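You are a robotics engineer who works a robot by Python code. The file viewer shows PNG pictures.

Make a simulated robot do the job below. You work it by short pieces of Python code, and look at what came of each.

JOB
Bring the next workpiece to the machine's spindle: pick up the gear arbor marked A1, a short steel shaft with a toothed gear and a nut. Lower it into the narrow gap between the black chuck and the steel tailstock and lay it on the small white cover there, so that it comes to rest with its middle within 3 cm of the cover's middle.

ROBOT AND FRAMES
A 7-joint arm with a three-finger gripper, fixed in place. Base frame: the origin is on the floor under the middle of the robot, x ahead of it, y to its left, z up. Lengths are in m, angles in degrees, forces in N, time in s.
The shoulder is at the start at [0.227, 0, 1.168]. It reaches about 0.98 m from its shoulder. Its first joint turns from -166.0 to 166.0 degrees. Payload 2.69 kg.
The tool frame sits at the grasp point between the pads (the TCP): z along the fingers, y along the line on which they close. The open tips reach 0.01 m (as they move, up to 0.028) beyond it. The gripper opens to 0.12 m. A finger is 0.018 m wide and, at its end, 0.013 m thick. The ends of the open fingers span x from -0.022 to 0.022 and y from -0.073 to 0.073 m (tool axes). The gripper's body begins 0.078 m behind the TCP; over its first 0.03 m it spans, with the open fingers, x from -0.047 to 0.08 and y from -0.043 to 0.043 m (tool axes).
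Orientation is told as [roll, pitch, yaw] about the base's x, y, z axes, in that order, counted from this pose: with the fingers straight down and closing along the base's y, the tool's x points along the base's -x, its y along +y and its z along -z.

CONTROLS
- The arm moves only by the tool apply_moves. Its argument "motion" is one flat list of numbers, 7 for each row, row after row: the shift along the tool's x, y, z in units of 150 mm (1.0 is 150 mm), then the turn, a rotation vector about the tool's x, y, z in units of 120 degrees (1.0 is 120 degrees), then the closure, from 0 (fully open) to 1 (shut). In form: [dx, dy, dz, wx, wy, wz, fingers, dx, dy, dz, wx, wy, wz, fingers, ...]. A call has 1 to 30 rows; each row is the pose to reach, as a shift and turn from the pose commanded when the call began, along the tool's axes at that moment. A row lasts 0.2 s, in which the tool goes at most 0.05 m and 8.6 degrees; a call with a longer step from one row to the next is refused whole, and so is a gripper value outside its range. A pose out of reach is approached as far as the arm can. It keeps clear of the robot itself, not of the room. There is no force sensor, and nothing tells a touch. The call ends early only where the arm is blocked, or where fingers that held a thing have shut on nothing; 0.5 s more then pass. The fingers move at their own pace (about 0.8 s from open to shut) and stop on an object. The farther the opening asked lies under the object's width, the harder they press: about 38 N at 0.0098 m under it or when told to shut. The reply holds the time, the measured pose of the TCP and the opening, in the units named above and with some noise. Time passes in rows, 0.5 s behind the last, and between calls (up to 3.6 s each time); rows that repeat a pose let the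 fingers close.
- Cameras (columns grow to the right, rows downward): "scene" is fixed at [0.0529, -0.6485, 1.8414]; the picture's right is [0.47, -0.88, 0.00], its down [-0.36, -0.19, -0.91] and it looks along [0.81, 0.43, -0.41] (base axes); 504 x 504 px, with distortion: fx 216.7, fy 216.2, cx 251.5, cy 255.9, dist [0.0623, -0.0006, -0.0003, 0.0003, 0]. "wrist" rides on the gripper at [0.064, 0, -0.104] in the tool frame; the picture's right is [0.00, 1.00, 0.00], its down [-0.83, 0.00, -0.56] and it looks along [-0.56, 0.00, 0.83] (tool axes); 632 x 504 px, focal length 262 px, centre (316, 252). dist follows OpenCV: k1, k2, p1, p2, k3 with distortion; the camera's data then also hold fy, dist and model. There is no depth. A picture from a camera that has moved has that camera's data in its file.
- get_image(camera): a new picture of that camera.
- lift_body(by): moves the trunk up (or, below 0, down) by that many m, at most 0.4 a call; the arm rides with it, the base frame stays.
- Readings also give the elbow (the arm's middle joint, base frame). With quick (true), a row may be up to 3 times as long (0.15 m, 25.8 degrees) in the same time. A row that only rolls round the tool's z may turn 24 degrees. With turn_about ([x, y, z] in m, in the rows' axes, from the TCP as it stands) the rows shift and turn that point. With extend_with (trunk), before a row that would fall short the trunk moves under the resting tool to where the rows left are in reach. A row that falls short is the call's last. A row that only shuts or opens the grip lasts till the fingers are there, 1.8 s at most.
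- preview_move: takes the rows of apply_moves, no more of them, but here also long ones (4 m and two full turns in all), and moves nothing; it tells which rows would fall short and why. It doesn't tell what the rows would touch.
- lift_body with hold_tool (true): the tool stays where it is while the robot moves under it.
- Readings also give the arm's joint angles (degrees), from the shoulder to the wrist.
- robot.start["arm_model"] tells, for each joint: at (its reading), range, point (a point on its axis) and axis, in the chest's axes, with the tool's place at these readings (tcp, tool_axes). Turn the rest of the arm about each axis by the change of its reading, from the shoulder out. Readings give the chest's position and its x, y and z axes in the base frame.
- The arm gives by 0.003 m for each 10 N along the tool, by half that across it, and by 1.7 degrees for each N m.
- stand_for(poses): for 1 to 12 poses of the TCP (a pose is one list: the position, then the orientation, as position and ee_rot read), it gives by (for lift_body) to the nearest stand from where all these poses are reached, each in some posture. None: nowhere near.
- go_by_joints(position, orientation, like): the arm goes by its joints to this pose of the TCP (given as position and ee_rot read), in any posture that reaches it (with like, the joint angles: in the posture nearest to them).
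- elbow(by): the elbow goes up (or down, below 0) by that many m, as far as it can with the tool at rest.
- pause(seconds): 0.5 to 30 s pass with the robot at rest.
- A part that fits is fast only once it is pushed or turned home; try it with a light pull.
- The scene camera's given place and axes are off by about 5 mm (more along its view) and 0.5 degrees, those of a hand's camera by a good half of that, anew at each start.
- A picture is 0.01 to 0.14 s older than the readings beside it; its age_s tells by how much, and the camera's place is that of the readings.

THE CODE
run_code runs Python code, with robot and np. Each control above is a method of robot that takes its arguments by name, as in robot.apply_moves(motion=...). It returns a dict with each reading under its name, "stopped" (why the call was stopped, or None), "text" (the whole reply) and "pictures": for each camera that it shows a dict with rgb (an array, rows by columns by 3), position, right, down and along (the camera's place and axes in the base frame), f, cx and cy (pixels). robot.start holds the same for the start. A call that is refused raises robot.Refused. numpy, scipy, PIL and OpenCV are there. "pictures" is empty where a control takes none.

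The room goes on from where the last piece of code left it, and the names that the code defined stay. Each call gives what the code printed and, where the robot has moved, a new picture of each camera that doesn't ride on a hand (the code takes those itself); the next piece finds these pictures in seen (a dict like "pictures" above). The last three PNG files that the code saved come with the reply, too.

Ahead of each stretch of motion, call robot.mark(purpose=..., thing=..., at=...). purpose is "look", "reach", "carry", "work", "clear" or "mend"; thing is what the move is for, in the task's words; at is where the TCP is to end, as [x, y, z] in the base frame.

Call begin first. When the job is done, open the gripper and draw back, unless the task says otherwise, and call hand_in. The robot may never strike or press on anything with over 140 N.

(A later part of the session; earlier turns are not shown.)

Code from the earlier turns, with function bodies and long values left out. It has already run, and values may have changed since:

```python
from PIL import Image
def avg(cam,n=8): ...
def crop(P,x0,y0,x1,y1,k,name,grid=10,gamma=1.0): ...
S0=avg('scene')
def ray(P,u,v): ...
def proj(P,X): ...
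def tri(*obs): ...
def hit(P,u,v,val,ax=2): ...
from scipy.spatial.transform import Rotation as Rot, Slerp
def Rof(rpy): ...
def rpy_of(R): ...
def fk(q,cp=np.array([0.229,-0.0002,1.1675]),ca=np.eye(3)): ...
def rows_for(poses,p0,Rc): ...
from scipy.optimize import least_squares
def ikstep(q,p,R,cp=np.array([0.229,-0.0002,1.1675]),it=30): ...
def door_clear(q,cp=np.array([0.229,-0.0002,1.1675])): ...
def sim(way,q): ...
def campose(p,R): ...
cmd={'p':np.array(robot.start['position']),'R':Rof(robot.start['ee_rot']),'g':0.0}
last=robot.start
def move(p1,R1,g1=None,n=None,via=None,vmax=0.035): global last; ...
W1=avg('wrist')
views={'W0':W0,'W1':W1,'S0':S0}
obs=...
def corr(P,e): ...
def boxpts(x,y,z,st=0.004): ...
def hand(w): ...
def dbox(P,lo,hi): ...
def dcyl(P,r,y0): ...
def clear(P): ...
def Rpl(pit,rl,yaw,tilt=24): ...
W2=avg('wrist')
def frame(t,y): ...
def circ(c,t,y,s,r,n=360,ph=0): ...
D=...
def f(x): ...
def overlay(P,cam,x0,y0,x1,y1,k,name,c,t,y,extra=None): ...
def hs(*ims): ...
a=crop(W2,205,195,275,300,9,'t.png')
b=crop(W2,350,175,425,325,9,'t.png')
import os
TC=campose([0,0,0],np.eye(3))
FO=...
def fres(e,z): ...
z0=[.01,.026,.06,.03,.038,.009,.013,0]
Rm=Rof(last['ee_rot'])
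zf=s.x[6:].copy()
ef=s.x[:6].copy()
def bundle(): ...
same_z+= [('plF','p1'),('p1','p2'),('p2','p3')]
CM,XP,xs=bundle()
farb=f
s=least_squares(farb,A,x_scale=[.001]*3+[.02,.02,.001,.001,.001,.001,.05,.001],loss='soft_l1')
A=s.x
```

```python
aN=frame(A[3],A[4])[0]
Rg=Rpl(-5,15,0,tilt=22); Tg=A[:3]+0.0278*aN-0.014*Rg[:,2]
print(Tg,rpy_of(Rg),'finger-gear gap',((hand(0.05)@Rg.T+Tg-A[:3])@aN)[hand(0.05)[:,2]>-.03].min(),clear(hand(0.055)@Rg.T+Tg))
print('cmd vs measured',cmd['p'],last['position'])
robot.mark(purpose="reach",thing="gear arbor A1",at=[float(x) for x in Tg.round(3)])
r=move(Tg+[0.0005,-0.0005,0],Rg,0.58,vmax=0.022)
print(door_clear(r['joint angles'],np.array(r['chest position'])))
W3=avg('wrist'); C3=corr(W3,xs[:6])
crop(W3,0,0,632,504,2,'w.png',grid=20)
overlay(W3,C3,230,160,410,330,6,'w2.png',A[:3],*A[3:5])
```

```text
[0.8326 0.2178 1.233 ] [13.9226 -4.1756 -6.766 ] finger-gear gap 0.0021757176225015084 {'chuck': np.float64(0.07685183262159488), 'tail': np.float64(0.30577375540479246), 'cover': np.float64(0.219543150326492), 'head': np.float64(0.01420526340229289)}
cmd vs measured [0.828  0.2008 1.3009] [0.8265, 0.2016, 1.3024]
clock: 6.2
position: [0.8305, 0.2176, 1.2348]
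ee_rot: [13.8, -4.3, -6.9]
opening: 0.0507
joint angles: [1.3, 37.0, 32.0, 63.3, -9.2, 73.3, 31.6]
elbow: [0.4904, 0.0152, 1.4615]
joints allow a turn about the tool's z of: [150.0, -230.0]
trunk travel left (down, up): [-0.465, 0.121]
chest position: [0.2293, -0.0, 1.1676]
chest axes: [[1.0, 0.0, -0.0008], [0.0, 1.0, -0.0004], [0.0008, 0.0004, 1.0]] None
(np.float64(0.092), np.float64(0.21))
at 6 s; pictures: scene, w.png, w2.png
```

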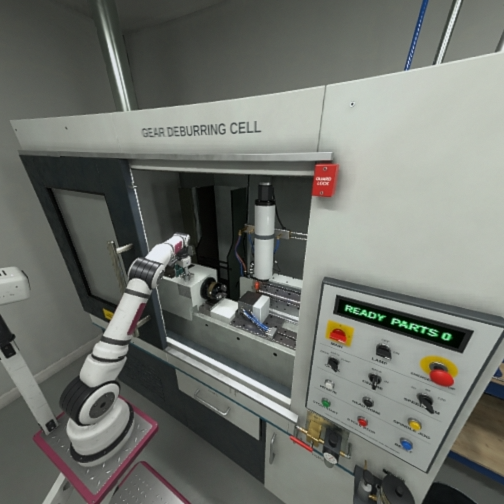

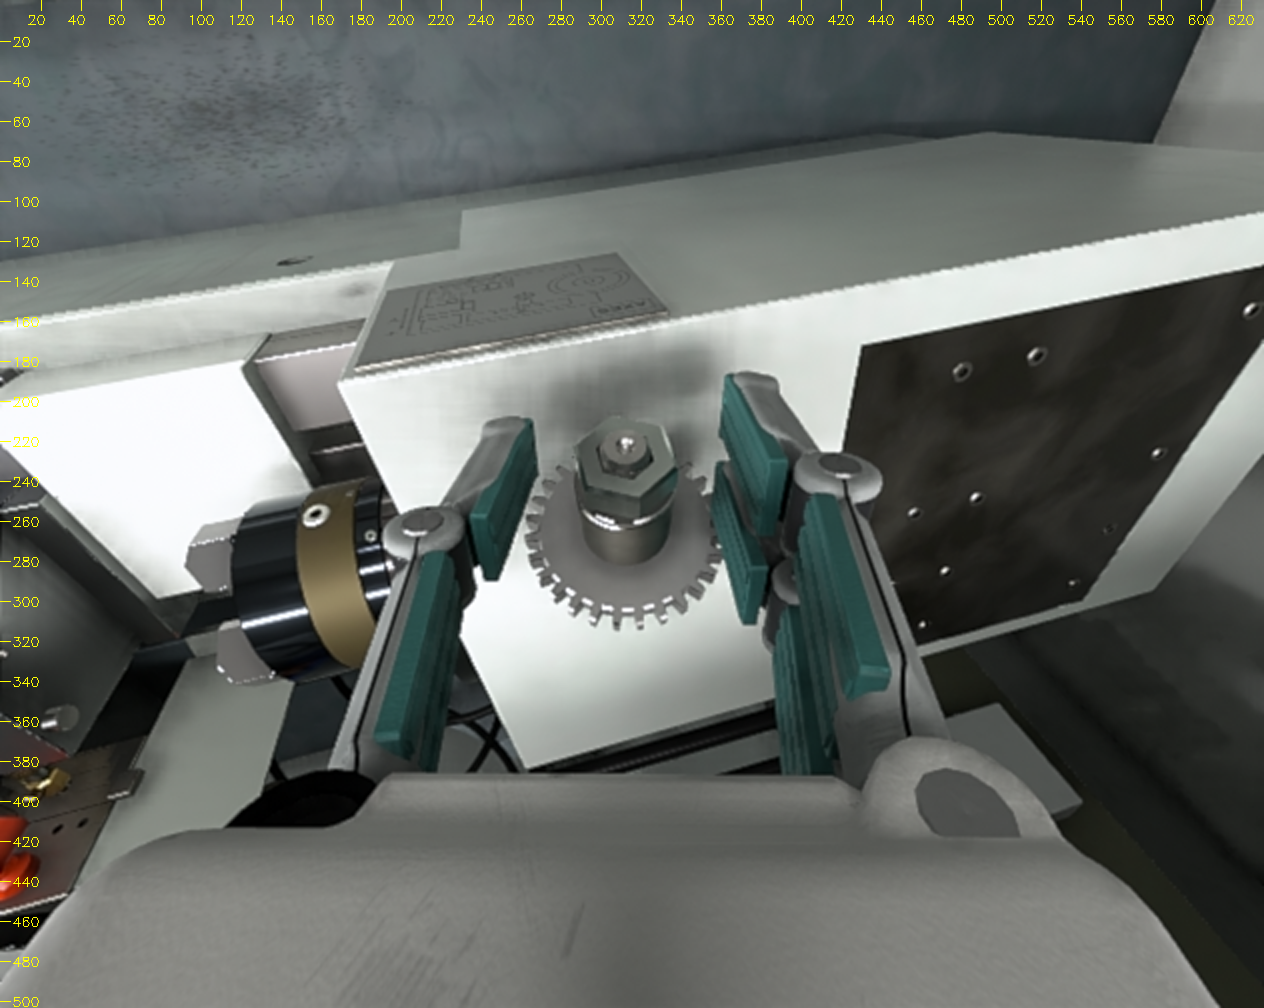

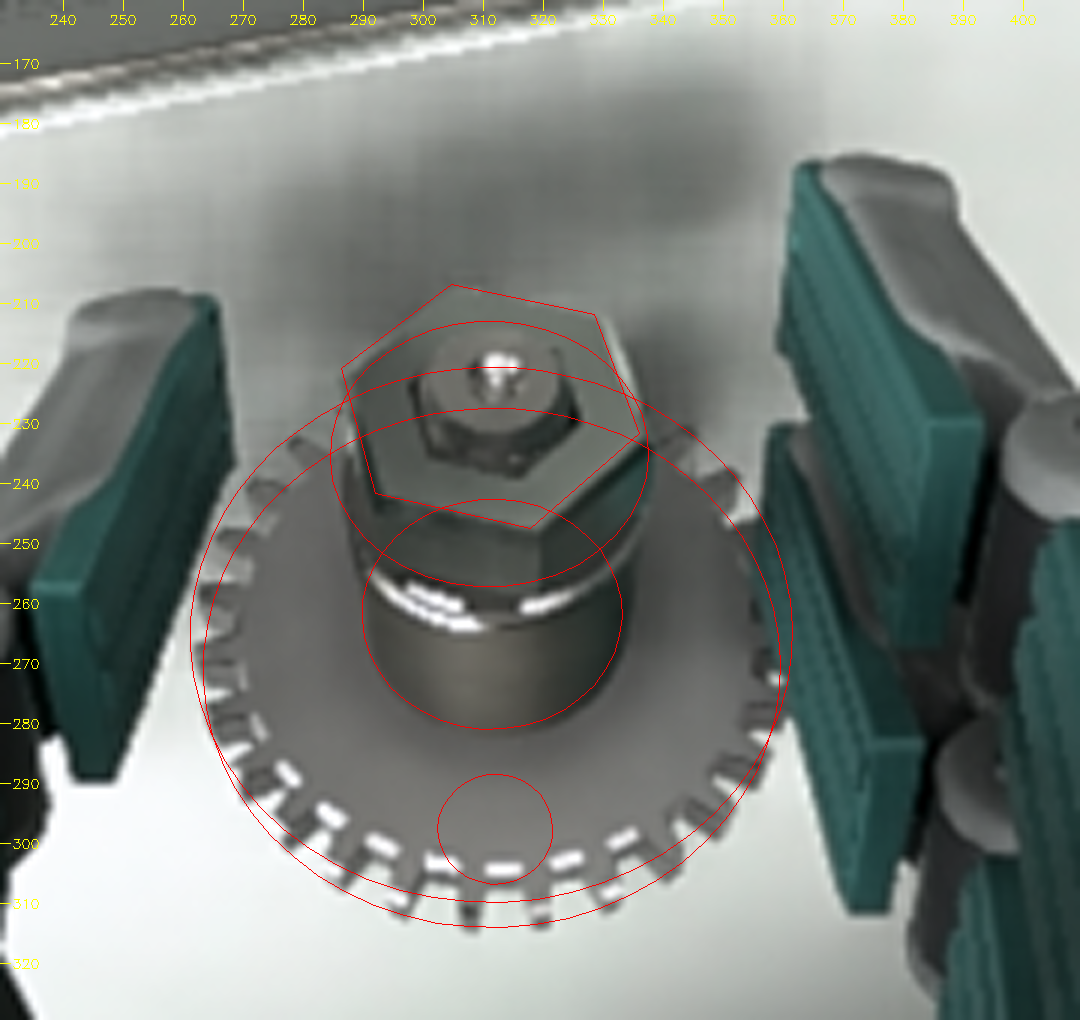

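```python
views['W3']=W3
for n,uv in {'hsF':(168.5,190.5),'hsB':(262,384.5),'plF':(430,172),'cFL':(120.5,181.5),'h2':(145.5,130.5),'scr':(158,257),'cBR':(80.5,298.3),'p1':(480.7,185),'p2':(518,177),'plB':(542,299),
  'tip':(312.3,222),'n1':(305.3,207),'n2':(329.5,212),'n3':(337,232.7),'n6':(287.5,221.5)}.items(): obs[n]['W3']=uv
obs['p3']['W3']=(625.5,154.3)
CM,XP,xs=bundle()
D['W3']=dict(hexv=[(305.3,207),(329.5,212),(337,232.7),(319.3,248.3),(293,242.3),(287.5,221.5)],gear=[(262,268),(262.7,257),(265.5,248),(270.7,239.3),(278,232.3),(345,231),(352,238),(308,310.5)],slv=[(290.5,264),(297,276),(312,281.7),(326,277)],tip=(312.3,222))
s=least_squares(farb,A,x_scale=[.001]*3+[.02,.02,.001,.001,.001,.001,.05,.001],loss='soft_l1'); A=s.x;print(s.cost,A,np.degrees(A[3:5]),s.fun[-3:])
aN=frame(A[3],A[4])[0]; Rm=Rof(last['ee_rot']); pm=np.array(last['position'])
print('gear in tool',Rm.T@(A[:3]-pm),'axis',Rm.T@aN,'gap',(Rm@[-.022,.02,.028]+pm-A[:3])@aN)
```

```text
cost 408.19640587904865 wrist [ 0.002  -0.004  -0.003   0.0014 -0.0008 -0.0071] scene [ 0.0009 -0.0001 -0.0019  0.0034 -0.005  -0.008 ] [0.01   0.0268 0.0602 0.0303 0.0461 0.0089 0.013  0.0017]
hsF [0.8121 0.1498 1.1783] [0.0011 0.0008 0.002 ]
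hsB [1.0512 0.1497 1.1793] [0.0031 0.0011 0.0022]
plB [1.0428 0.3222 1.1756] [0.0051 0.0048 0.0035]
plF [0.8327 0.3155 1.1764] [0.0018 0.0022 0.0033]
plF2 [0.8311 0.5139 1.1766] [0.002  0.0054 0.0034]
cFL [0.853  0.0536 1.0204] [0.0016 0.0013 0.0026]
cFR [ 0.8542 -0.0795  1.0197] [0.0016 0.0016 0.0025]
tFL [ 0.9093 -0.1018  1.1123] [0.0019 0.0017 0.0023]
tFM [ 0.9081 -0.198   1.1123] [0.0019 0.002  0.0023]
h1 [ 0.8273 -0.1505  0.9294] [0.0019 0.002  0.0031]
h2 [0.8263 0.0687 0.9295] [0.0017 0.0013 0.0031]
scr [0.9025 0.0873 1.106 ] [0.0018 0.0012 0.0025]
b1 [ 0.8659 -0.1005  0.9962] [0.0017 0.0017 0.0027]
b2 [ 0.8663 -0.1653  0.9962] [0.0019 0.0019 0.0027]
b3 [0.877  0.132  1.0175] [0.0027 0.0013 0.0048]
cBR [ 1.0006 -0.0784  1.0195] [0.0024 0.002  0.0026]
p1 [0.8513 0.3612 1.1765] [0.0021 0.0029 0.0032]
p2 [0.851  0.3936 1.1765] [0.0021 0.0034 0.0033]
p3 [0.8505 0.4949 1.1764] [0.0022 0.005  0.0033]
tip [0.821  0.2211 1.2258] [0.0014 0.0009 0.0022]
n1 [0.8213 0.2211 1.2102] [0.0015 0.001  0.0024]
n2 [0.8235 0.2322 1.2161] [0.0015 0.0011 0.0025]
n3 [0.8278 0.2322 1.2295] [0.0016 0.001  0.0023]
n6 [0.8244 0.2102 1.2156] [0.0015 0.0009 0.0023]
12.801467030708718 [ 0.8601  0.221   1.2093  0.3767 -0.0071  0.0311  0.0135  0.037   0.0128  0.5013  0.0412] [21.5821 -0.4092] [-0.3273 -0.0608 -0.5088]
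gear in tool [-0.0269  0.0001  0.0284] axis [ 0.8938  0.0019 -0.4486] gap 0.0046547511873251
at 6 s; pictures: none, as the robot has not moved
```

```python
del obs['plB']['W3']   # wrong corner matched
p1=cmd['p']+cmd['R']@[-0.002,0,0.0015]
last=robot.apply_moves(motion=rows_for([(p1,cmd['R'],0.68),(p1,cmd['R'],0.76),(p1,cmd['R'],1.0)],cmd['p'],cmd['R'])); cmd.update(p=p1,g=1.0)
print(last['text'],last['stopped'])
grasp=dict(p=np.array(last['position']),R=Rof(last['ee_rot']),cp=cmd['p'].copy())
W4=avg('wrist'); C4=corr(W4,xs[:6])
overlay(W4,C4,230,160,410,330,6,'w2.png',A[:3],*A[3:5])
CM,XP,xs=bundle()
```

```text
clock: 7.3
position: [0.8335, 0.2183, 1.235]
ee_rot: [13.9, -4.2, -6.8]
opening: 0.0268
joint angles: [1.1, 37.4, 31.9, 62.6, -9.2, 73.6, 31.5]
elbow: [0.4915, 0.015, 1.4581]
joints allow a turn about the tool's z of: [160.0, -230.0]
trunk travel left (down, up): [-0.465, 0.121]
chest position: [0.2292, -0.0, 1.1676]
chest axes: [[1.0, 0.0, -0.0007], [0.0, 1.0, -0.0004], [0.0007, 0.0004, 1.0]] None
cost 45.15472051526118 wrist [ 0.002  -0.0039 -0.003   0.0026 -0.0007 -0.0071] scene [ 0.0013 -0.0001 -0.0043  0.0032 -0.0044 -0.0061] [0.01   0.0268 0.0602 0.0303 0.0462 0.0089 0.013  0.0017]
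hsF [0.8121 0.1498 1.1779] [0.0011 0.0008 0.0019]
hsB [1.0518 0.1498 1.1785] [0.0029 0.0011 0.002 ]
plB [1.0365 0.3148 1.1804] [0.0043 0.0026 0.0031]
plF [0.8305 0.3129 1.1804] [0.0017 0.0021 0.003 ]
plF2 [0.8289 0.5076 1.1805] [0.0019 0.0049 0.0031]
cFL [0.853  0.0534 1.0195] [0.0016 0.0012 0.0025]
cFR [ 0.8543 -0.08    1.0188] [0.0016 0.0016 0.0024]
tFL [ 0.9094 -0.1022  1.1117] [0.0019 0.0016 0.0023]
tFM [ 0.9082 -0.1986  1.1117] [0.0019 0.002  0.0023]
h1 [ 0.827  -0.1509  0.9287] [0.0019 0.0019 0.003 ]
h2 [0.8261 0.0686 0.9288] [0.0017 0.0013 0.003 ]
scr [0.9029 0.0871 1.1051] [0.0017 0.0011 0.0024]
b1 [ 0.866  -0.101   0.9954] [0.0017 0.0016 0.0026]
b2 [ 0.8662 -0.1659  0.9954] [0.0019 0.0019 0.0026]
b3 [0.877  0.132  1.0169] [0.0026 0.0013 0.0047]
cBR [ 1.001  -0.0787  1.0184] [0.0024 0.002  0.0026]
p1 [0.8489 0.358  1.1801] [0.0019 0.0027 0.003 ]
p2 [0.8488 0.3901 1.1798] [0.0019 0.0031 0.003 ]
p3 [0.8483 0.4899 1.1796] [0.002  0.0046 0.003 ]
tip [0.8209 0.2211 1.2259] [0.0014 0.0009 0.0022]
n1 [0.8211 0.2211 1.2103] [0.0014 0.0009 0.0024]
n2 [0.8233 0.2322 1.2163] [0.0015 0.0011 0.0024]
n3 [0.8276 0.2322 1.2296] [0.0015 0.001  0.0022]
n6 [0.8243 0.2103 1.2155] [0.0015 0.0009 0.0023]
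at 7 s; pictures: scene, w2.png
```

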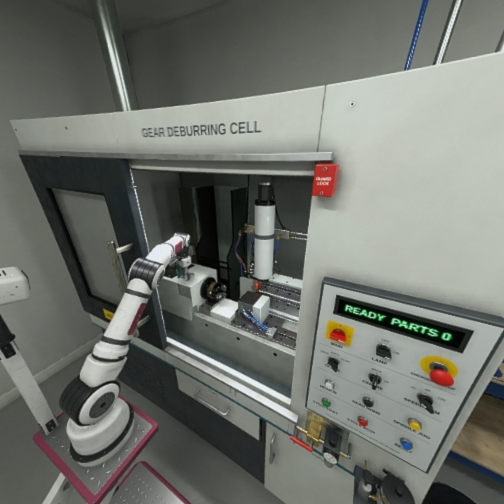

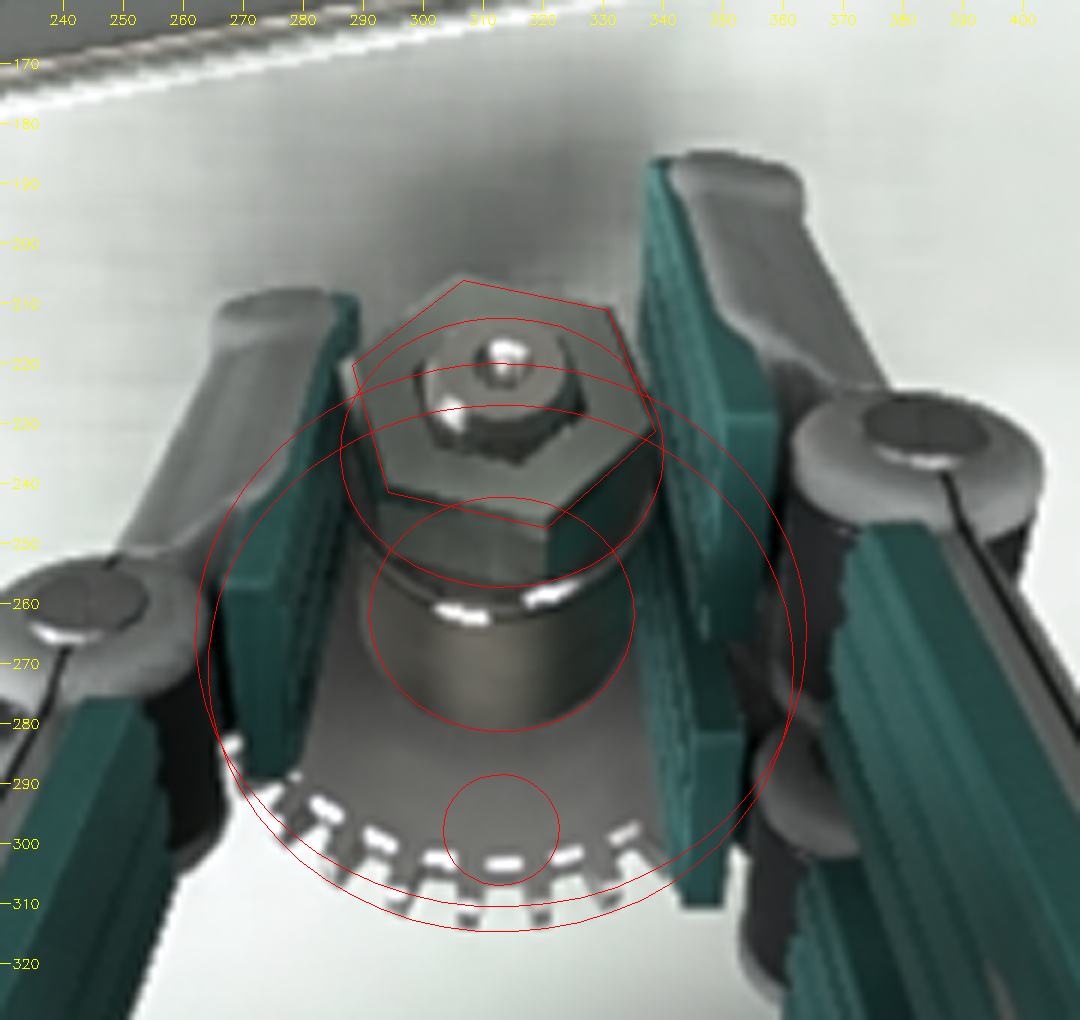

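```python
robot.mark(purpose="carry",thing="gear arbor A1",at=[0.892,-0.027,1.076])
r=move(cmd['p']+[0.002,-0.015,0.04],cmd['R'],via=[cmd['p']+[0,0,0.025]],vmax=0.018)
W5=avg('wrist'); S5=avg('scene')
a=crop(W4,250,170,390,330,5,'w2.png');b=crop(W5,250,170,390,330,5,'w2.png');Image.fromarray(hs(a,b)).save('w2.png')
crop(S5,150,230,250,320,10,'s.png')
```

```text
clock: 8.6
position: [0.8354, 0.2023, 1.2737]
ee_rot: [13.9, -4.2, -6.8]
opening: 0.0274
joint angles: [1.2, 37.1, 31.7, 56.1, -8.7, 80.2, 30.2]
elbow: [0.4902, 0.0181, 1.4607]
joints allow a turn about the tool's z of: [150.0, -220.0]
trunk travel left (down, up): [-0.465, 0.121]
chest position: [0.2293, -0.0, 1.1676]
chest axes: [[1.0, 0.0001, -0.0008], [-0.0001, 1.0, -0.0004], [0.0008, 0.0004, 1.0]] None
at 9 s; pictures: scene, w2.png, s.png
```

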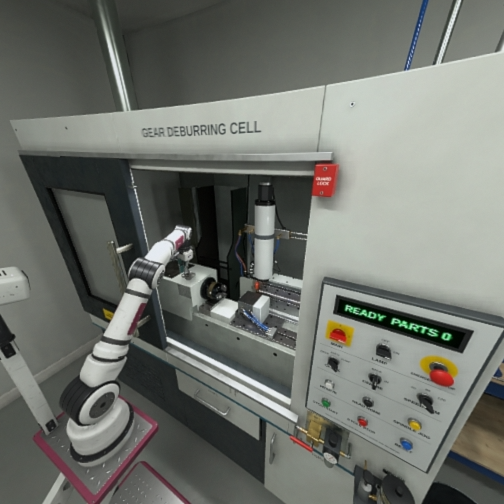

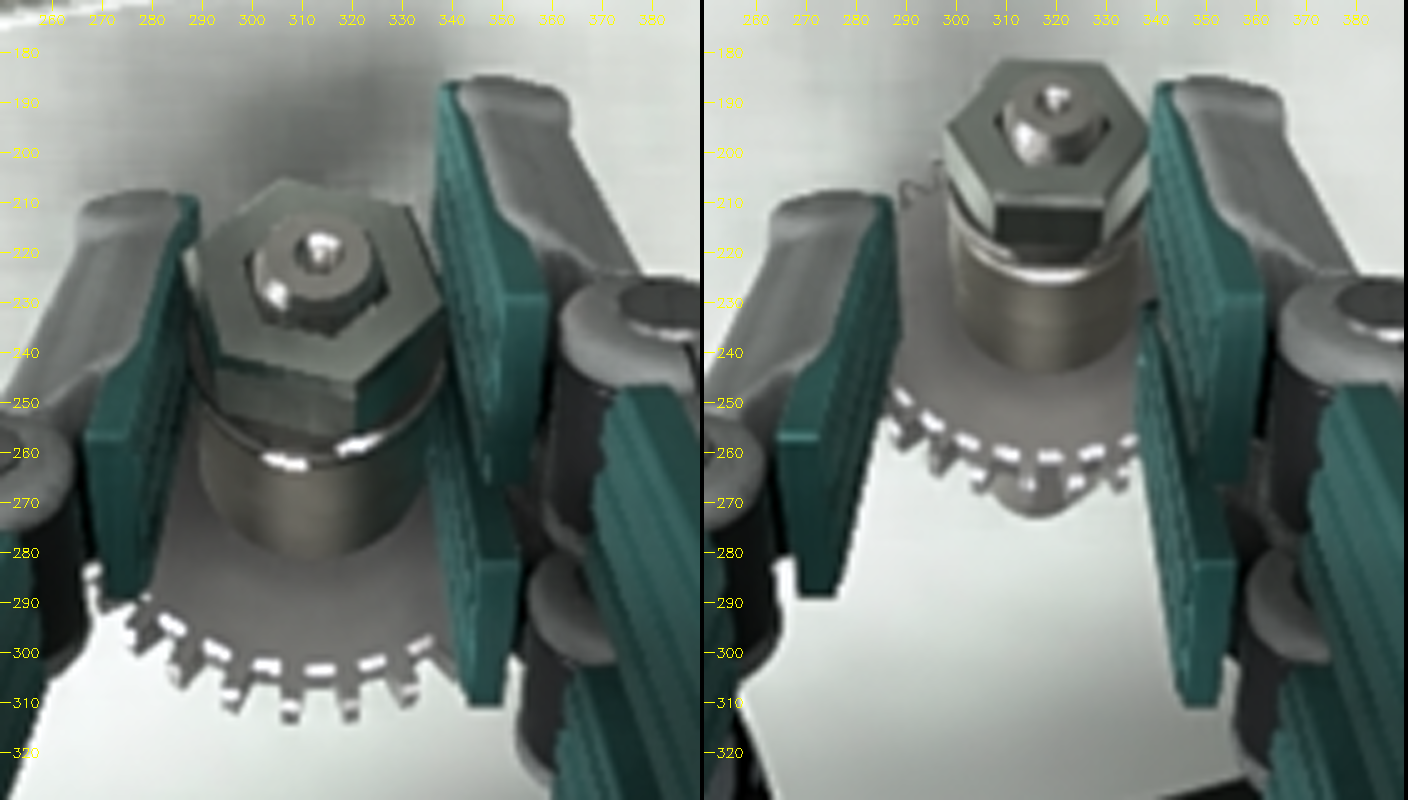

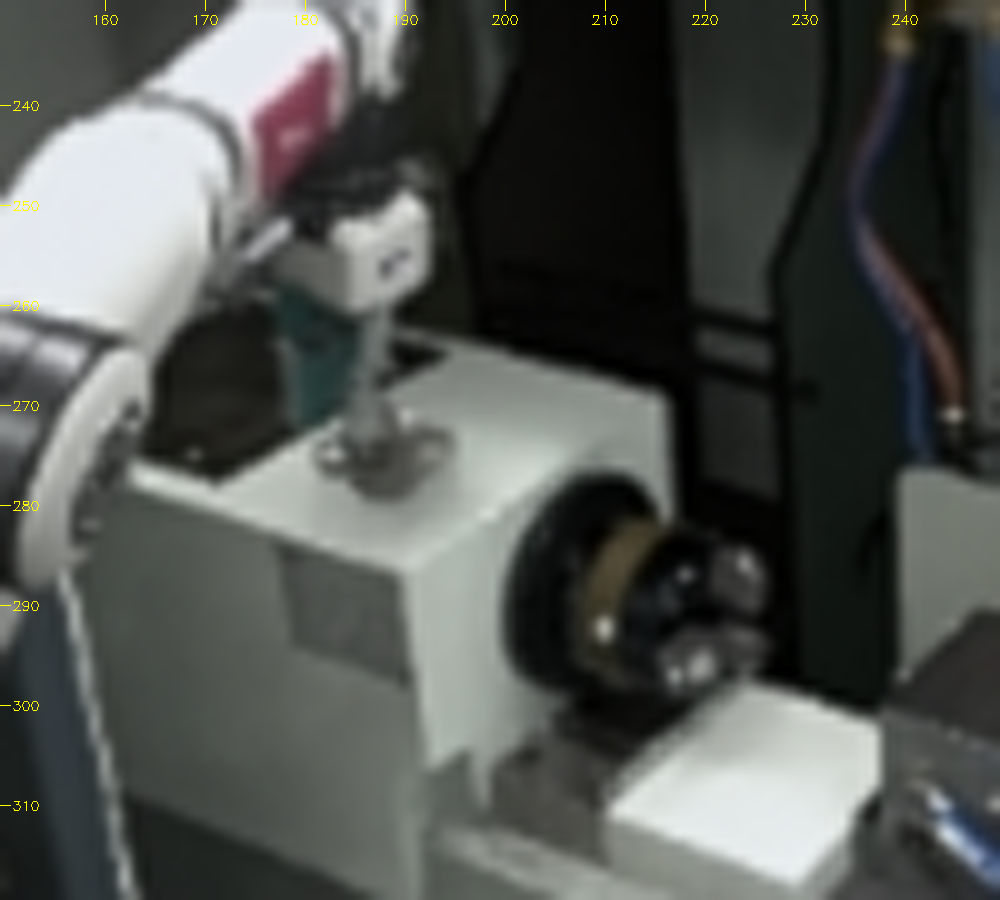

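```python
W5=avg('wrist'); C5=corr(W5,xs[:6]); print(cmd)
def fitpose(cam,d,x0):
    def f(x):
        c=x[:3];t,y,ph=x[3:];r=[]
        for key,pts,w in(('hexv',circ(c,t,y,A[7],A[8],6,ph),.5),('gear',circ(c,t,y,0,A[5],1440),.7),('slv',circ(c,t,y,0,A[6],720),.5)):
            p=proj(cam,pts)
            for q in d[key]:
                i=np.linalg.norm(p-q,axis=1).argmin()
                if key=='hexv': r+=list((p[i]-q)/w)
                else:
                    tg=p[(i+1)%len(p)]-p[i-1]; tg/=np.linalg.norm(tg); e=p[i]-q; r.append((tg[0]*e[1]-tg[1]*e[0])/w)
        r+=list((proj(cam,c+A[10]*frame(t,y)[0])[0]-d['tip'])/.7)
        return np.array(r)
    s=least_squares(f,x0,x_scale=[.001]*3+[.02]*3); print(s.cost,s.x[:3],np.degrees(s.x[3:]),np.sqrt(np.diag(np.linalg.inv(s.jac.T@s.jac)))); return s.x
B=fitpose(C5,dict(hexv=[(309,181.3),(329.5,182),(339.5,195.5),(329,208.5),(308,208),(297.7,194.3)],gear=[(314.5,265)],slv=[(301.5,236),(308,241.5),(318,243.7),(328,241.7),(334,236)],tip=(319.5,189.7)),np.r_[A[:5],A[9]-.2])
Rm=Rof(last['ee_rot']); pm=np.array(last['position']); aB=frame(*B[3:5])[0]
print('gear in tool',Rm.T@(B[:3]-pm),'axis',Rm.T@aB,'nut',Rm.T@(B[:3]+.037*aB-pm))
overlay(W5,C5,250,165,390,320,7,'w2.png',B[:3],*B[3:5])
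crop(W5,0,0,632,504,2,'w.png',grid=20);
```

```text
{'p': array([0.8372, 0.2024, 1.2717]), 'R': array([[-0.9904,  0.097 ,  0.0985],
       [ 0.1175,  0.9659,  0.2306],
       [-0.0728,  0.24  , -0.968 ]]), 'g': 1.0}
3.2221286516164693 [0.8676 0.2178 1.2093] [21.5143 -0.6477 15.6837] [0.0007 0.0003 0.0009 0.0106 0.0092 0.0127]
gear in tool [-0.0254  0.0027  0.0691] axis [ 0.8956  0.0074 -0.4447] nut [0.0078 0.003  0.0526]
at 9 s; pictures: w2.png, w.png
```

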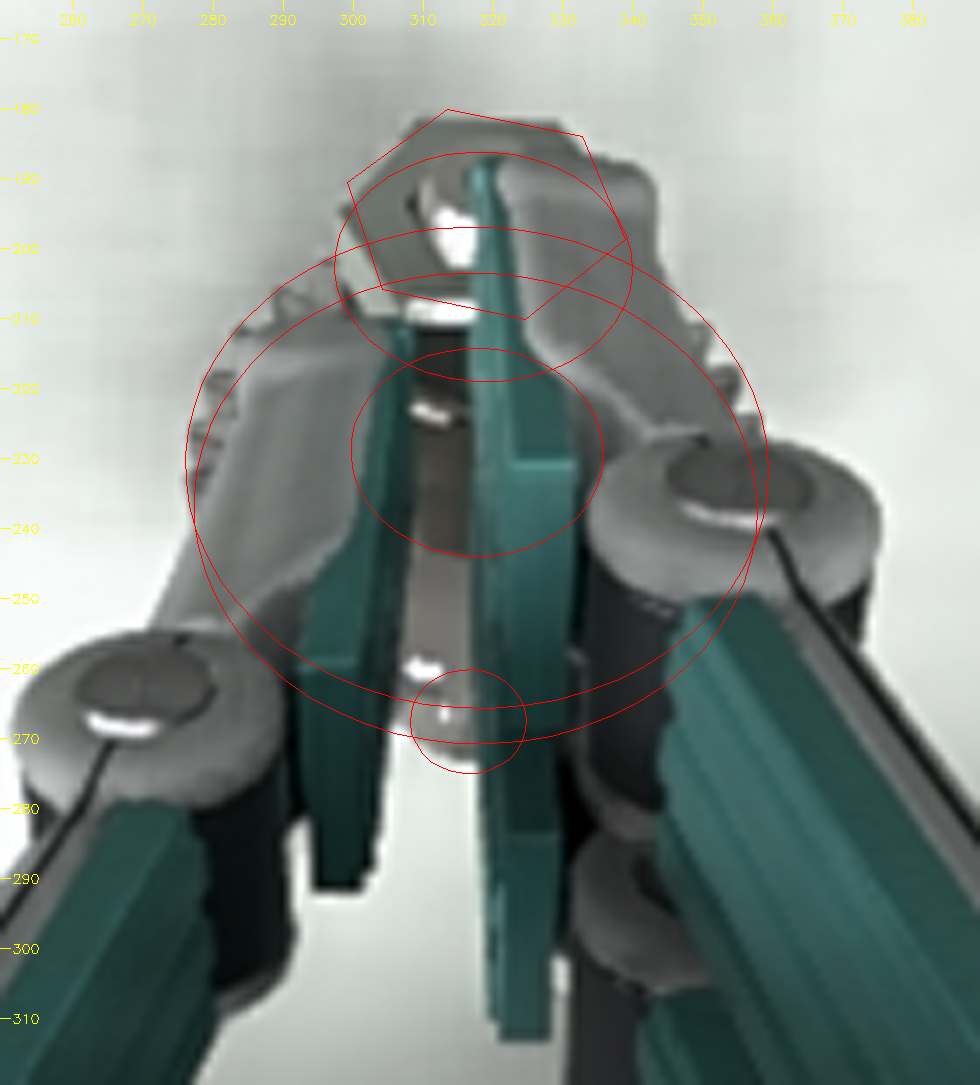

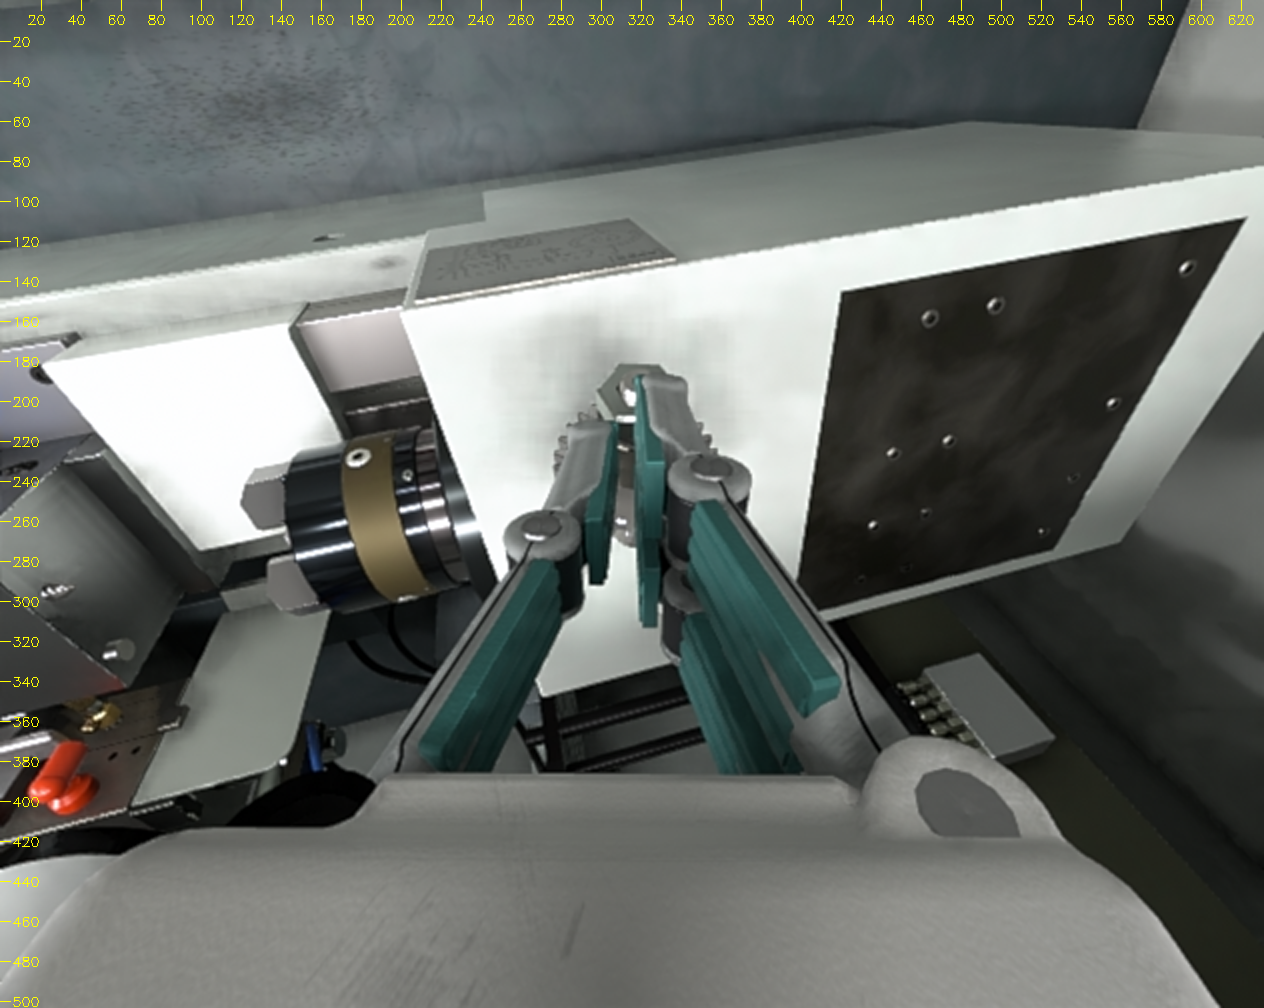

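```python
Tg=B[:3]+0.0295*aB-0.0105*Rg[:,2]
off=cmd['p']-np.array(last['position']); print(off)
off=np.array([0.002,-0.0004,-0.002])
print(Tg,'gap',(Rg@[-.022,.02,.028]+Tg-B[:3])@aB,clear(hand(0.048)@Rg.T+Tg))
robot.mark(purpose="mend",thing="gear arbor A1",at=[float(x) for x in Tg.round(3)])
p0=cmd['p'];p1=Tg+off
poses=[(p0,Rg,0.6)]+[(p0+(p1-p0)*u,Rg,0.6) for u in (0.156,0.5,0.844,1)]
last=robot.apply_moves(motion=rows_for(poses,p0,cmd['R'])); cmd.update(p=p1,g=0.6); print(last['text'],last['stopped'])
W6=avg('wrist'); C6=corr(W6,xs[:6]); A9=A[9]; A[9]=B[5]
overlay(W6,C6,230,160,410,330,6,'w2.png',B[:3],*B[3:5])
```

```text
[ 0.0018  0.0001 -0.002 ]
[0.8392 0.2157 1.2303] gap 0.0021759488809729847 {'chuck': np.float64(0.06978682303816942), 'tail': np.float64(0.3040226456563539), 'cover': np.float64(0.21798768113068687), 'head': np.float64(0.011834601504205455)}
clock: 10.9
position: [0.8396, 0.2153, 1.2311]
ee_rot: [13.7, -4.1, -6.8]
opening: 0.0485
joint angles: [0.6, 38.4, 30.9, 61.3, -9.0, 74.0, 30.9]
elbow: [0.4974, 0.0182, 1.4547]
joints allow a turn about the tool's z of: [160.0, -220.0]
trunk travel left (down, up): [-0.465, 0.121]
chest position: [0.2293, -0.0, 1.1676]
chest axes: [[1.0, 0.0, -0.0008], [0.0, 1.0, -0.0004], [0.0008, 0.0004, 1.0]] None
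at 11 s; pictures: scene, w2.png
```

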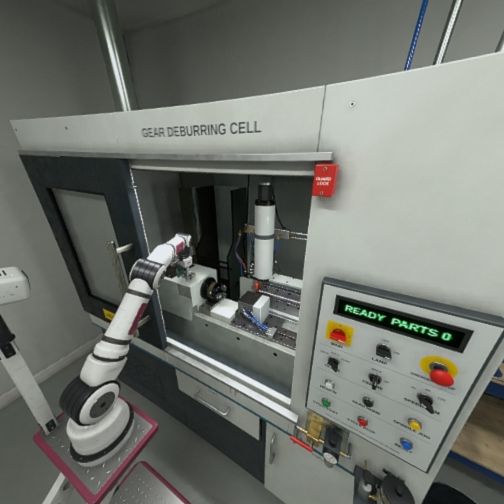

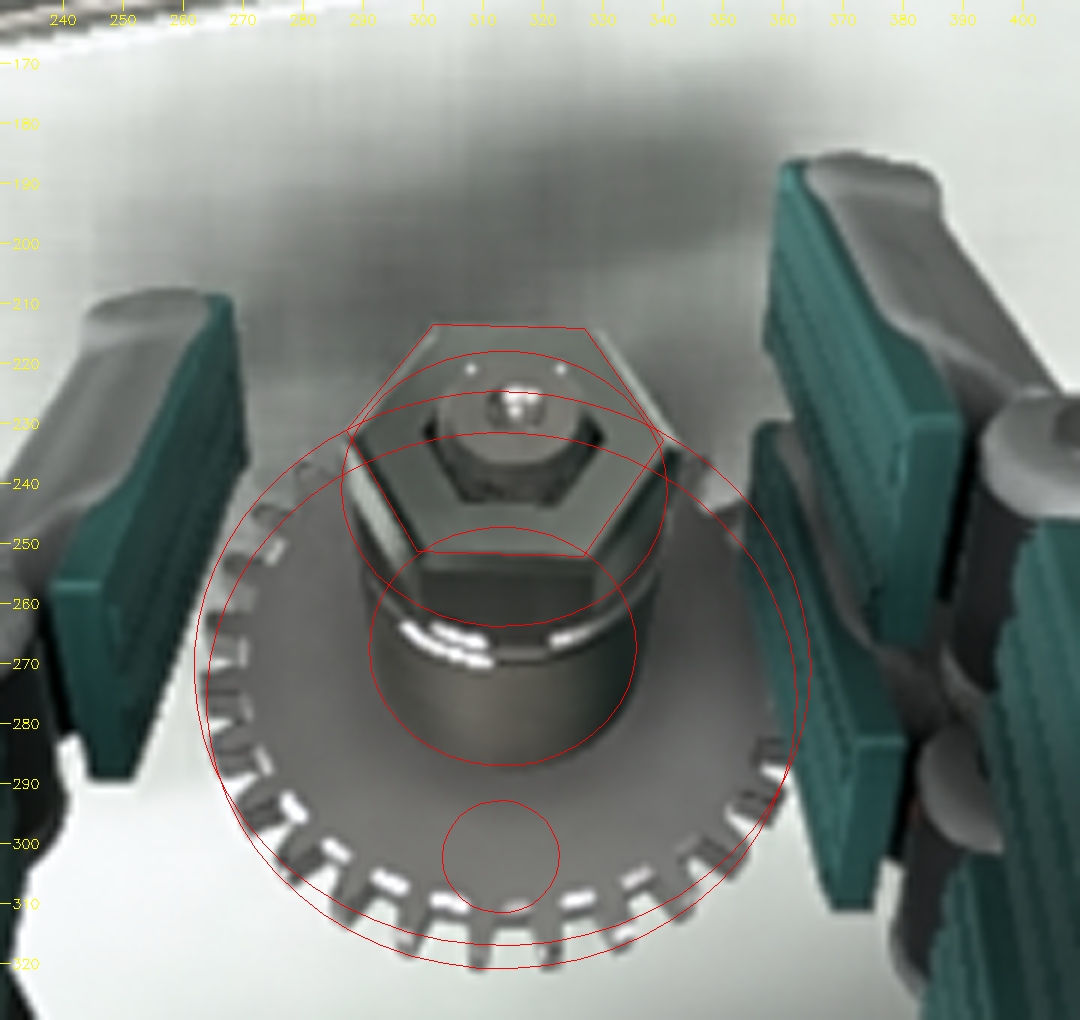

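```python
last=robot.apply_moves(motion=[0,0,0,0,0,0,1.0]*2); cmd.update(g=1.0); print(last['text'],last['stopped'])
grasp=dict(p=np.array(last['position']),R=Rof(last['ee_rot']),cp=cmd['p'].copy())
W7=avg('wrist')
a=crop(W4,250,170,390,330,5,'w2.png');b=crop(W7,250,170,390,330,5,'w2.png');Image.fromarray(hs(a,b)).save('w2.png')
```

```text
clock: 11.9
position: [0.8398, 0.2156, 1.2314]
ee_rot: [14.0, -4.2, -6.9]
opening: 0.0264
joint angles: [0.6, 38.3, 31.0, 61.3, -9.0, 73.8, 30.8]
elbow: [0.4964, 0.0182, 1.4569]
joints allow a turn about the tool's z of: [160.0, -220.0]
trunk travel left (down, up): [-0.465, 0.121]
chest position: [0.2292, -0.0, 1.1676]
chest axes: [[1.0, 0.0, -0.0008], [0.0, 1.0, -0.0004], [0.0008, 0.0004, 1.0]] None
at 12 s; pictures: scene, w2.png
```

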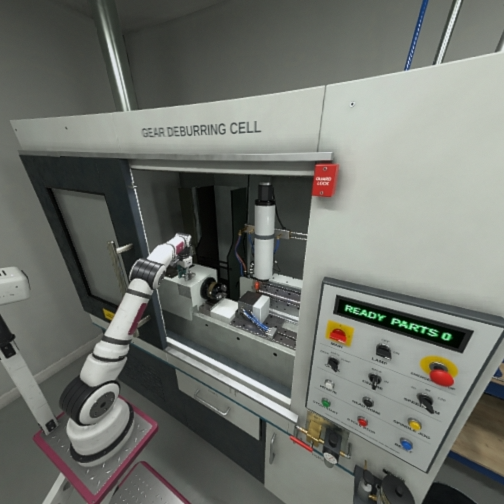

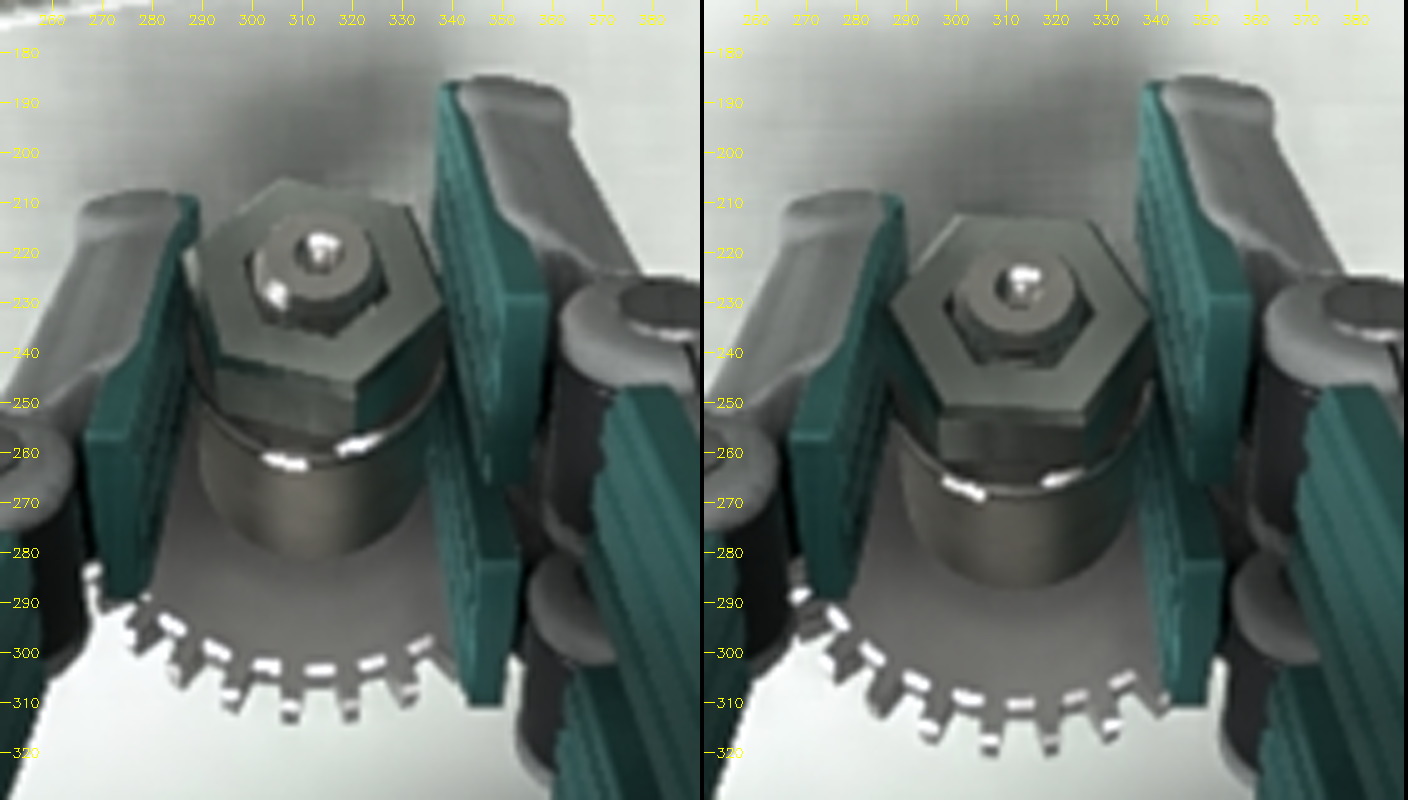

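```python
robot.mark(purpose="carry",thing="gear arbor A1",at=[0.892,-0.027,1.073])
r=move(cmd['p']+[0,0,0.022],cmd['R'],n=4)
W8=avg('wrist'); S8=avg('scene')
a=crop(W7,250,170,390,330,5,'w2.png');b=crop(W8,250,170,390,330,5,'w2.png');Image.fromarray(hs(a,b)).save('w2.png')
crop(S8,150,230,250,320,10,'s.png');
```

```text
clock: 13.0
position: [0.8387, 0.2152, 1.251]
ee_rot: [13.8, -3.9, -6.8]
opening: 0.0264
joint angles: [-0.3, 38.5, 30.8, 57.2, -8.8, 77.9, 30.9]
elbow: [0.4973, 0.0208, 1.4546]
joints allow a turn about the tool's z of: [150.0, -220.0]
trunk travel left (down, up): [-0.465, 0.121]
chest position: [0.2295, 0.0001, 1.1675]
chest axes: [[1.0, 0.0, -0.001], [0.0, 1.0, -0.0005], [0.001, 0.0005, 1.0]] None
at 13 s; pictures: scene, w2.png, s.png
```

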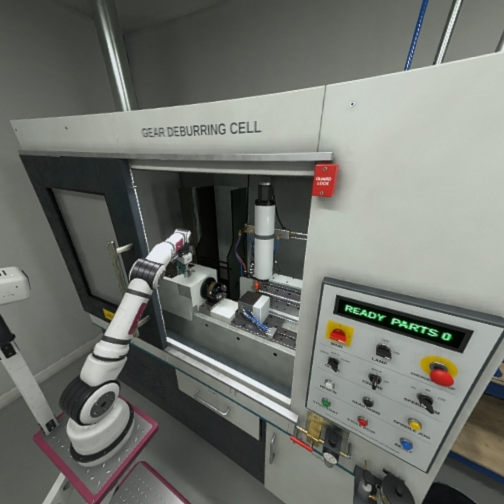

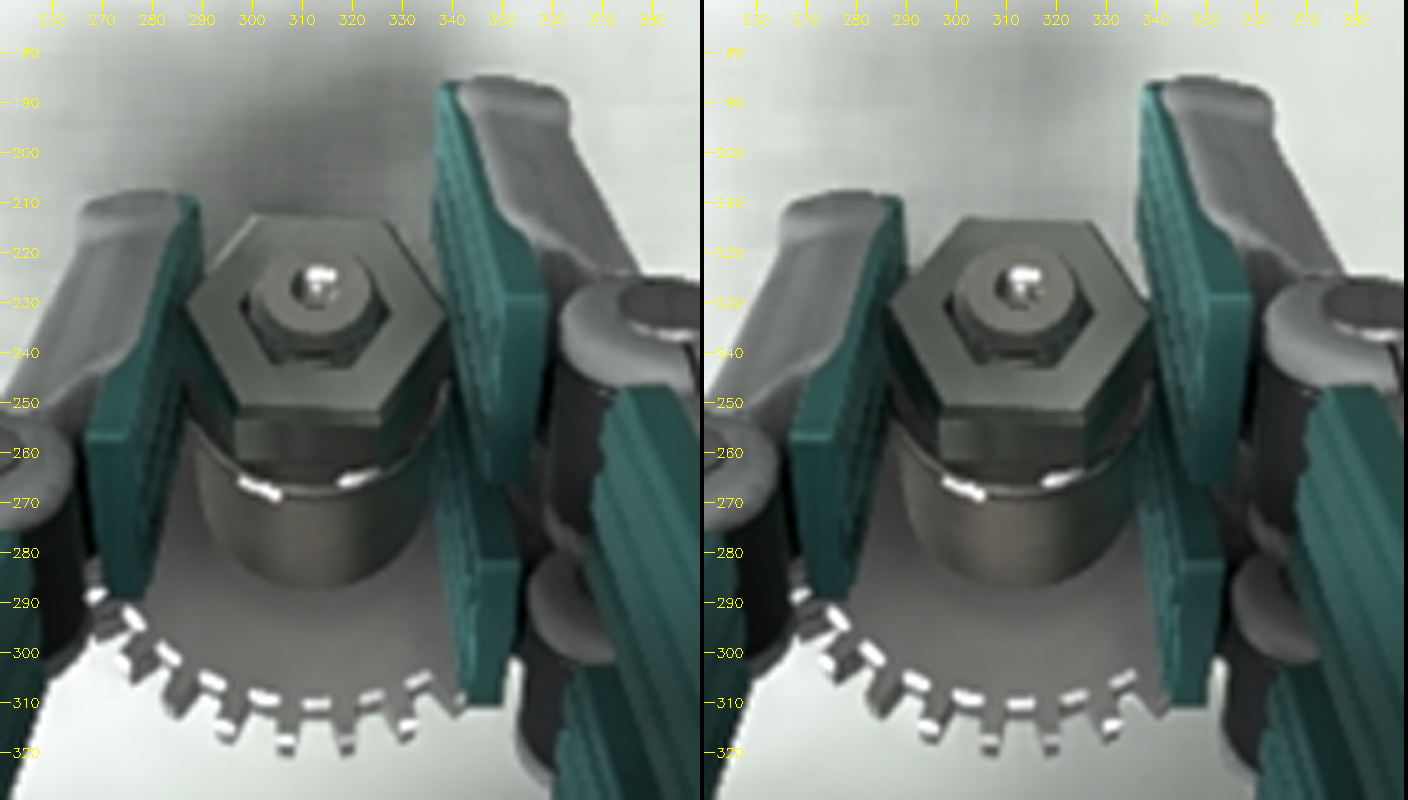

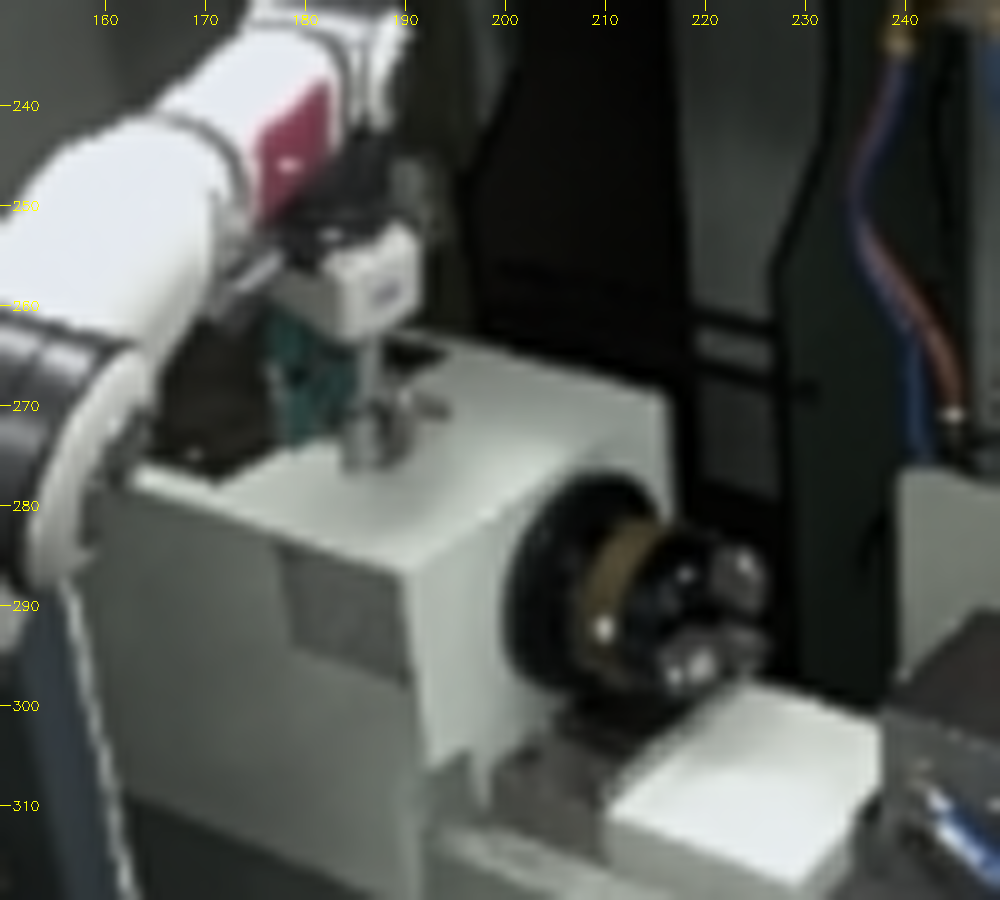

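```python
T=[('W0',335,289),('W0',335,323.7),('W1',238,203.3),('W1',248,268.3),('W2',166,204.5),('W2',178,282.5),('W3',138,248.5),('W3',160,338)]
def f2(x):
    r=[]
    for v,a,b in T:
        o,d=ray(CM[v],a,b); d2=d[[0,2]]/np.linalg.norm(d[[0,2]]); w=x[:2]-o[[0,2]]; r.append(abs(w[0]*d2[1]-w[1]*d2[0])-x[2])
    r.append(np.hypot(*(XP['scr'][[0,2]]-x[:2]))-x[2]-.003)
    return r
s=least_squares(f2,[.95,1.09,.047]);print(s.x,s.fun); CH=s.x
print('jaw1',tri((CM['W1'],206.3,225),(CM['W2'],129.3,231),(CM['W3'],92.5,281)))
print('jaw1b',tri((CM['W1'],209,217),(CM['W2'],132,222),(CM['W3'],97,271.5)))
print('jaw2',tri((CM['W1'],212,248.5),(CM['W2'],141.3,258.5),(CM['W3'],109,314)))
print('jaw2b',tri((CM['W1'],219,267),(CM['W2'],151,281),(CM['W3'],116,340)))
print('tail point',tri((CM['W1'],135,252),(CM['W2'],51,268)),'pin',tri((CM['W2'],75,298),(CM['W3'],33,359)))
def dcyl(P,r,y0):
    d=np.c_[np.hypot(P[:,0]-CH[0],P[:,2]-CH[1])-r,y0-P[:,1]]; return np.linalg.norm(np.maximum(d,0),axis=1)+np.minimum(d.max(1),0)
def clear(P):
    c=dict(chuck=min(dcyl(P,CH[2]+.003,.044).min(),dcyl(P,CH[2]+.002,.025).min(),dcyl(P,.044,.019).min(),dcyl(P,.036,.015).min(),dcyl(P,.08,.125).min()),
      tail=min(dbox(P,(.908,-.25,.9),(1.03,-.101,1.113)).min(),dbox(P,(.94,-.11,1.07),(1.01,-.085,1.108)).min(),dbox(P,(.908,-.11,.9),(1.03,-.08,1.033)).min()),
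      cover=dbox(P,(.853,-.08,.9),(1.002,.054,1.019)).min(),head=dbox(P,(.812,.149,.9),(1.053,.55,1.178)).min())
    return {k:round(float(v),4) for k,v in c.items()}
ARB=np.vstack([circ(B[:3],B[3],B[4],s_,r_,36) for s_,r_ in [(0,.031),(-.008,.031),(.037,.013),(.042,.006),(-.02,.018),(-.035,.018),(-.06,.008)]])
ARBt=(ARB-grasp['p'])@grasp['R']; MIDt=grasp['R'].T@(B[:3]-.009*aB-grasp['p']); MIDt[1]=0; print(MIDt)
CMID=np.array([0.9272,-0.013])
Rp=Rot.from_euler('z',6,degrees=True).as_matrix()@Rg
Tp=np.r_[0.925,-0.021,0]-Rp@MIDt; Tp[2]=grasp['p'][2]-0.159; print(Tp,rpy_of(Rp))
for h in (0,.02,.04,.06,.08,.1,.14):
    p=Tp+h*np.array([-.1,-.2,1]); print(h,p,clear(hand(.038)@Rp.T+p),clear(ARBt@Rp.T+p))
print(robot.preview_move(motion=rows_for([([0.85,0.12,1.262],Rg,1),([0.87,0.0,1.24],Rp,1),([0.878,-.04,1.19],Rp,1),(Tp,Rp,1)],cmd['p'],cmd['R']))['text'])
```

```text
[0.953  1.0951 0.0489] [-0.0028 -0.0035  0.0007  0.0011  0.0019  0.0013  0.0009  0.0012 -0.0007]
jaw1 (array([0.9179, 0.0189, 1.1019]), [0.0009, 0.0004, 0.0012])
jaw1b (array([0.9104, 0.0245, 1.0962]), [0.0002, 0.0005, 0.0003])
jaw2 (array([0.9536, 0.0178, 1.1127]), [0.0002, 0.0004, 0.0002])
jaw2b (array([0.9708, 0.0246, 1.1358]), [0.0002, 0.0018, 0.0017])
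tail point (array([ 0.9559, -0.0941,  1.0929]), [0.0006, 0.0006]) pin (array([ 1.0026, -0.0913,  1.1046]), [0.0005, 0.0005])
[-0.0337  0.      0.0286]
[ 0.8892 -0.0274  1.0724] [13.9226 -4.1756 -0.766 ]
0 [ 0.8892 -0.0274  1.0724] {'chuck': 0.0101, 'tail': 0.0261, 'cover': 0.0178, 'head': 0.1374} {'chuck': 0.0111, 'tail': 0.0293, 'cover': -0.0005, 'head': 0.1397}
0.02 [ 0.8872 -0.0314  1.0924] {'chuck': 0.0122, 'tail': 0.0274, 'cover': 0.0378, 'head': 0.1414} {'chuck': 0.0104, 'tail': 0.032, 'cover': 0.0195, 'head': 0.1437}
0.04 [ 0.8852 -0.0354  1.1124] {'chuck': 0.0144, 'tail': 0.0281, 'cover': 0.0578, 'head': 0.1454} {'chuck': 0.0137, 'tail': 0.0294, 'cover': 0.0395, 'head': 0.1477}
0.06 [ 0.8832 -0.0394  1.1324] {'chuck': 0.0209, 'tail': 0.035, 'cover': 0.0778, 'head': 0.1494} {'chuck': 0.0181, 'tail': 0.0276, 'cover': 0.0595, 'head': 0.1517}
0.08 [ 0.8812 -0.0434  1.1524] {'chuck': 0.0302, 'tail': 0.0361, 'cover': 0.0978, 'head': 0.1534} {'chuck': 0.0263, 'tail': 0.0319, 'cover': 0.0795, 'head': 0.1557}
0.1 [ 0.8792 -0.0474  1.1724] {'chuck': 0.0434, 'tail': 0.0416, 'cover': 0.1178, 'head': 0.1574} {'chuck': 0.0366, 'tail': 0.0368, 'cover': 0.0995, 'head': 0.1597}
0.14 [ 0.8752 -0.0554  1.2124] {'chuck': 0.0753, 'tail': 0.0714, 'cover': 0.1578, 'head': 0.1659} {'chuck': 0.0609, 'tail': 0.0609, 'cover': 0.1395, 'head': 0.1679}
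every row is in reach
at 13 s; pictures: scene
```

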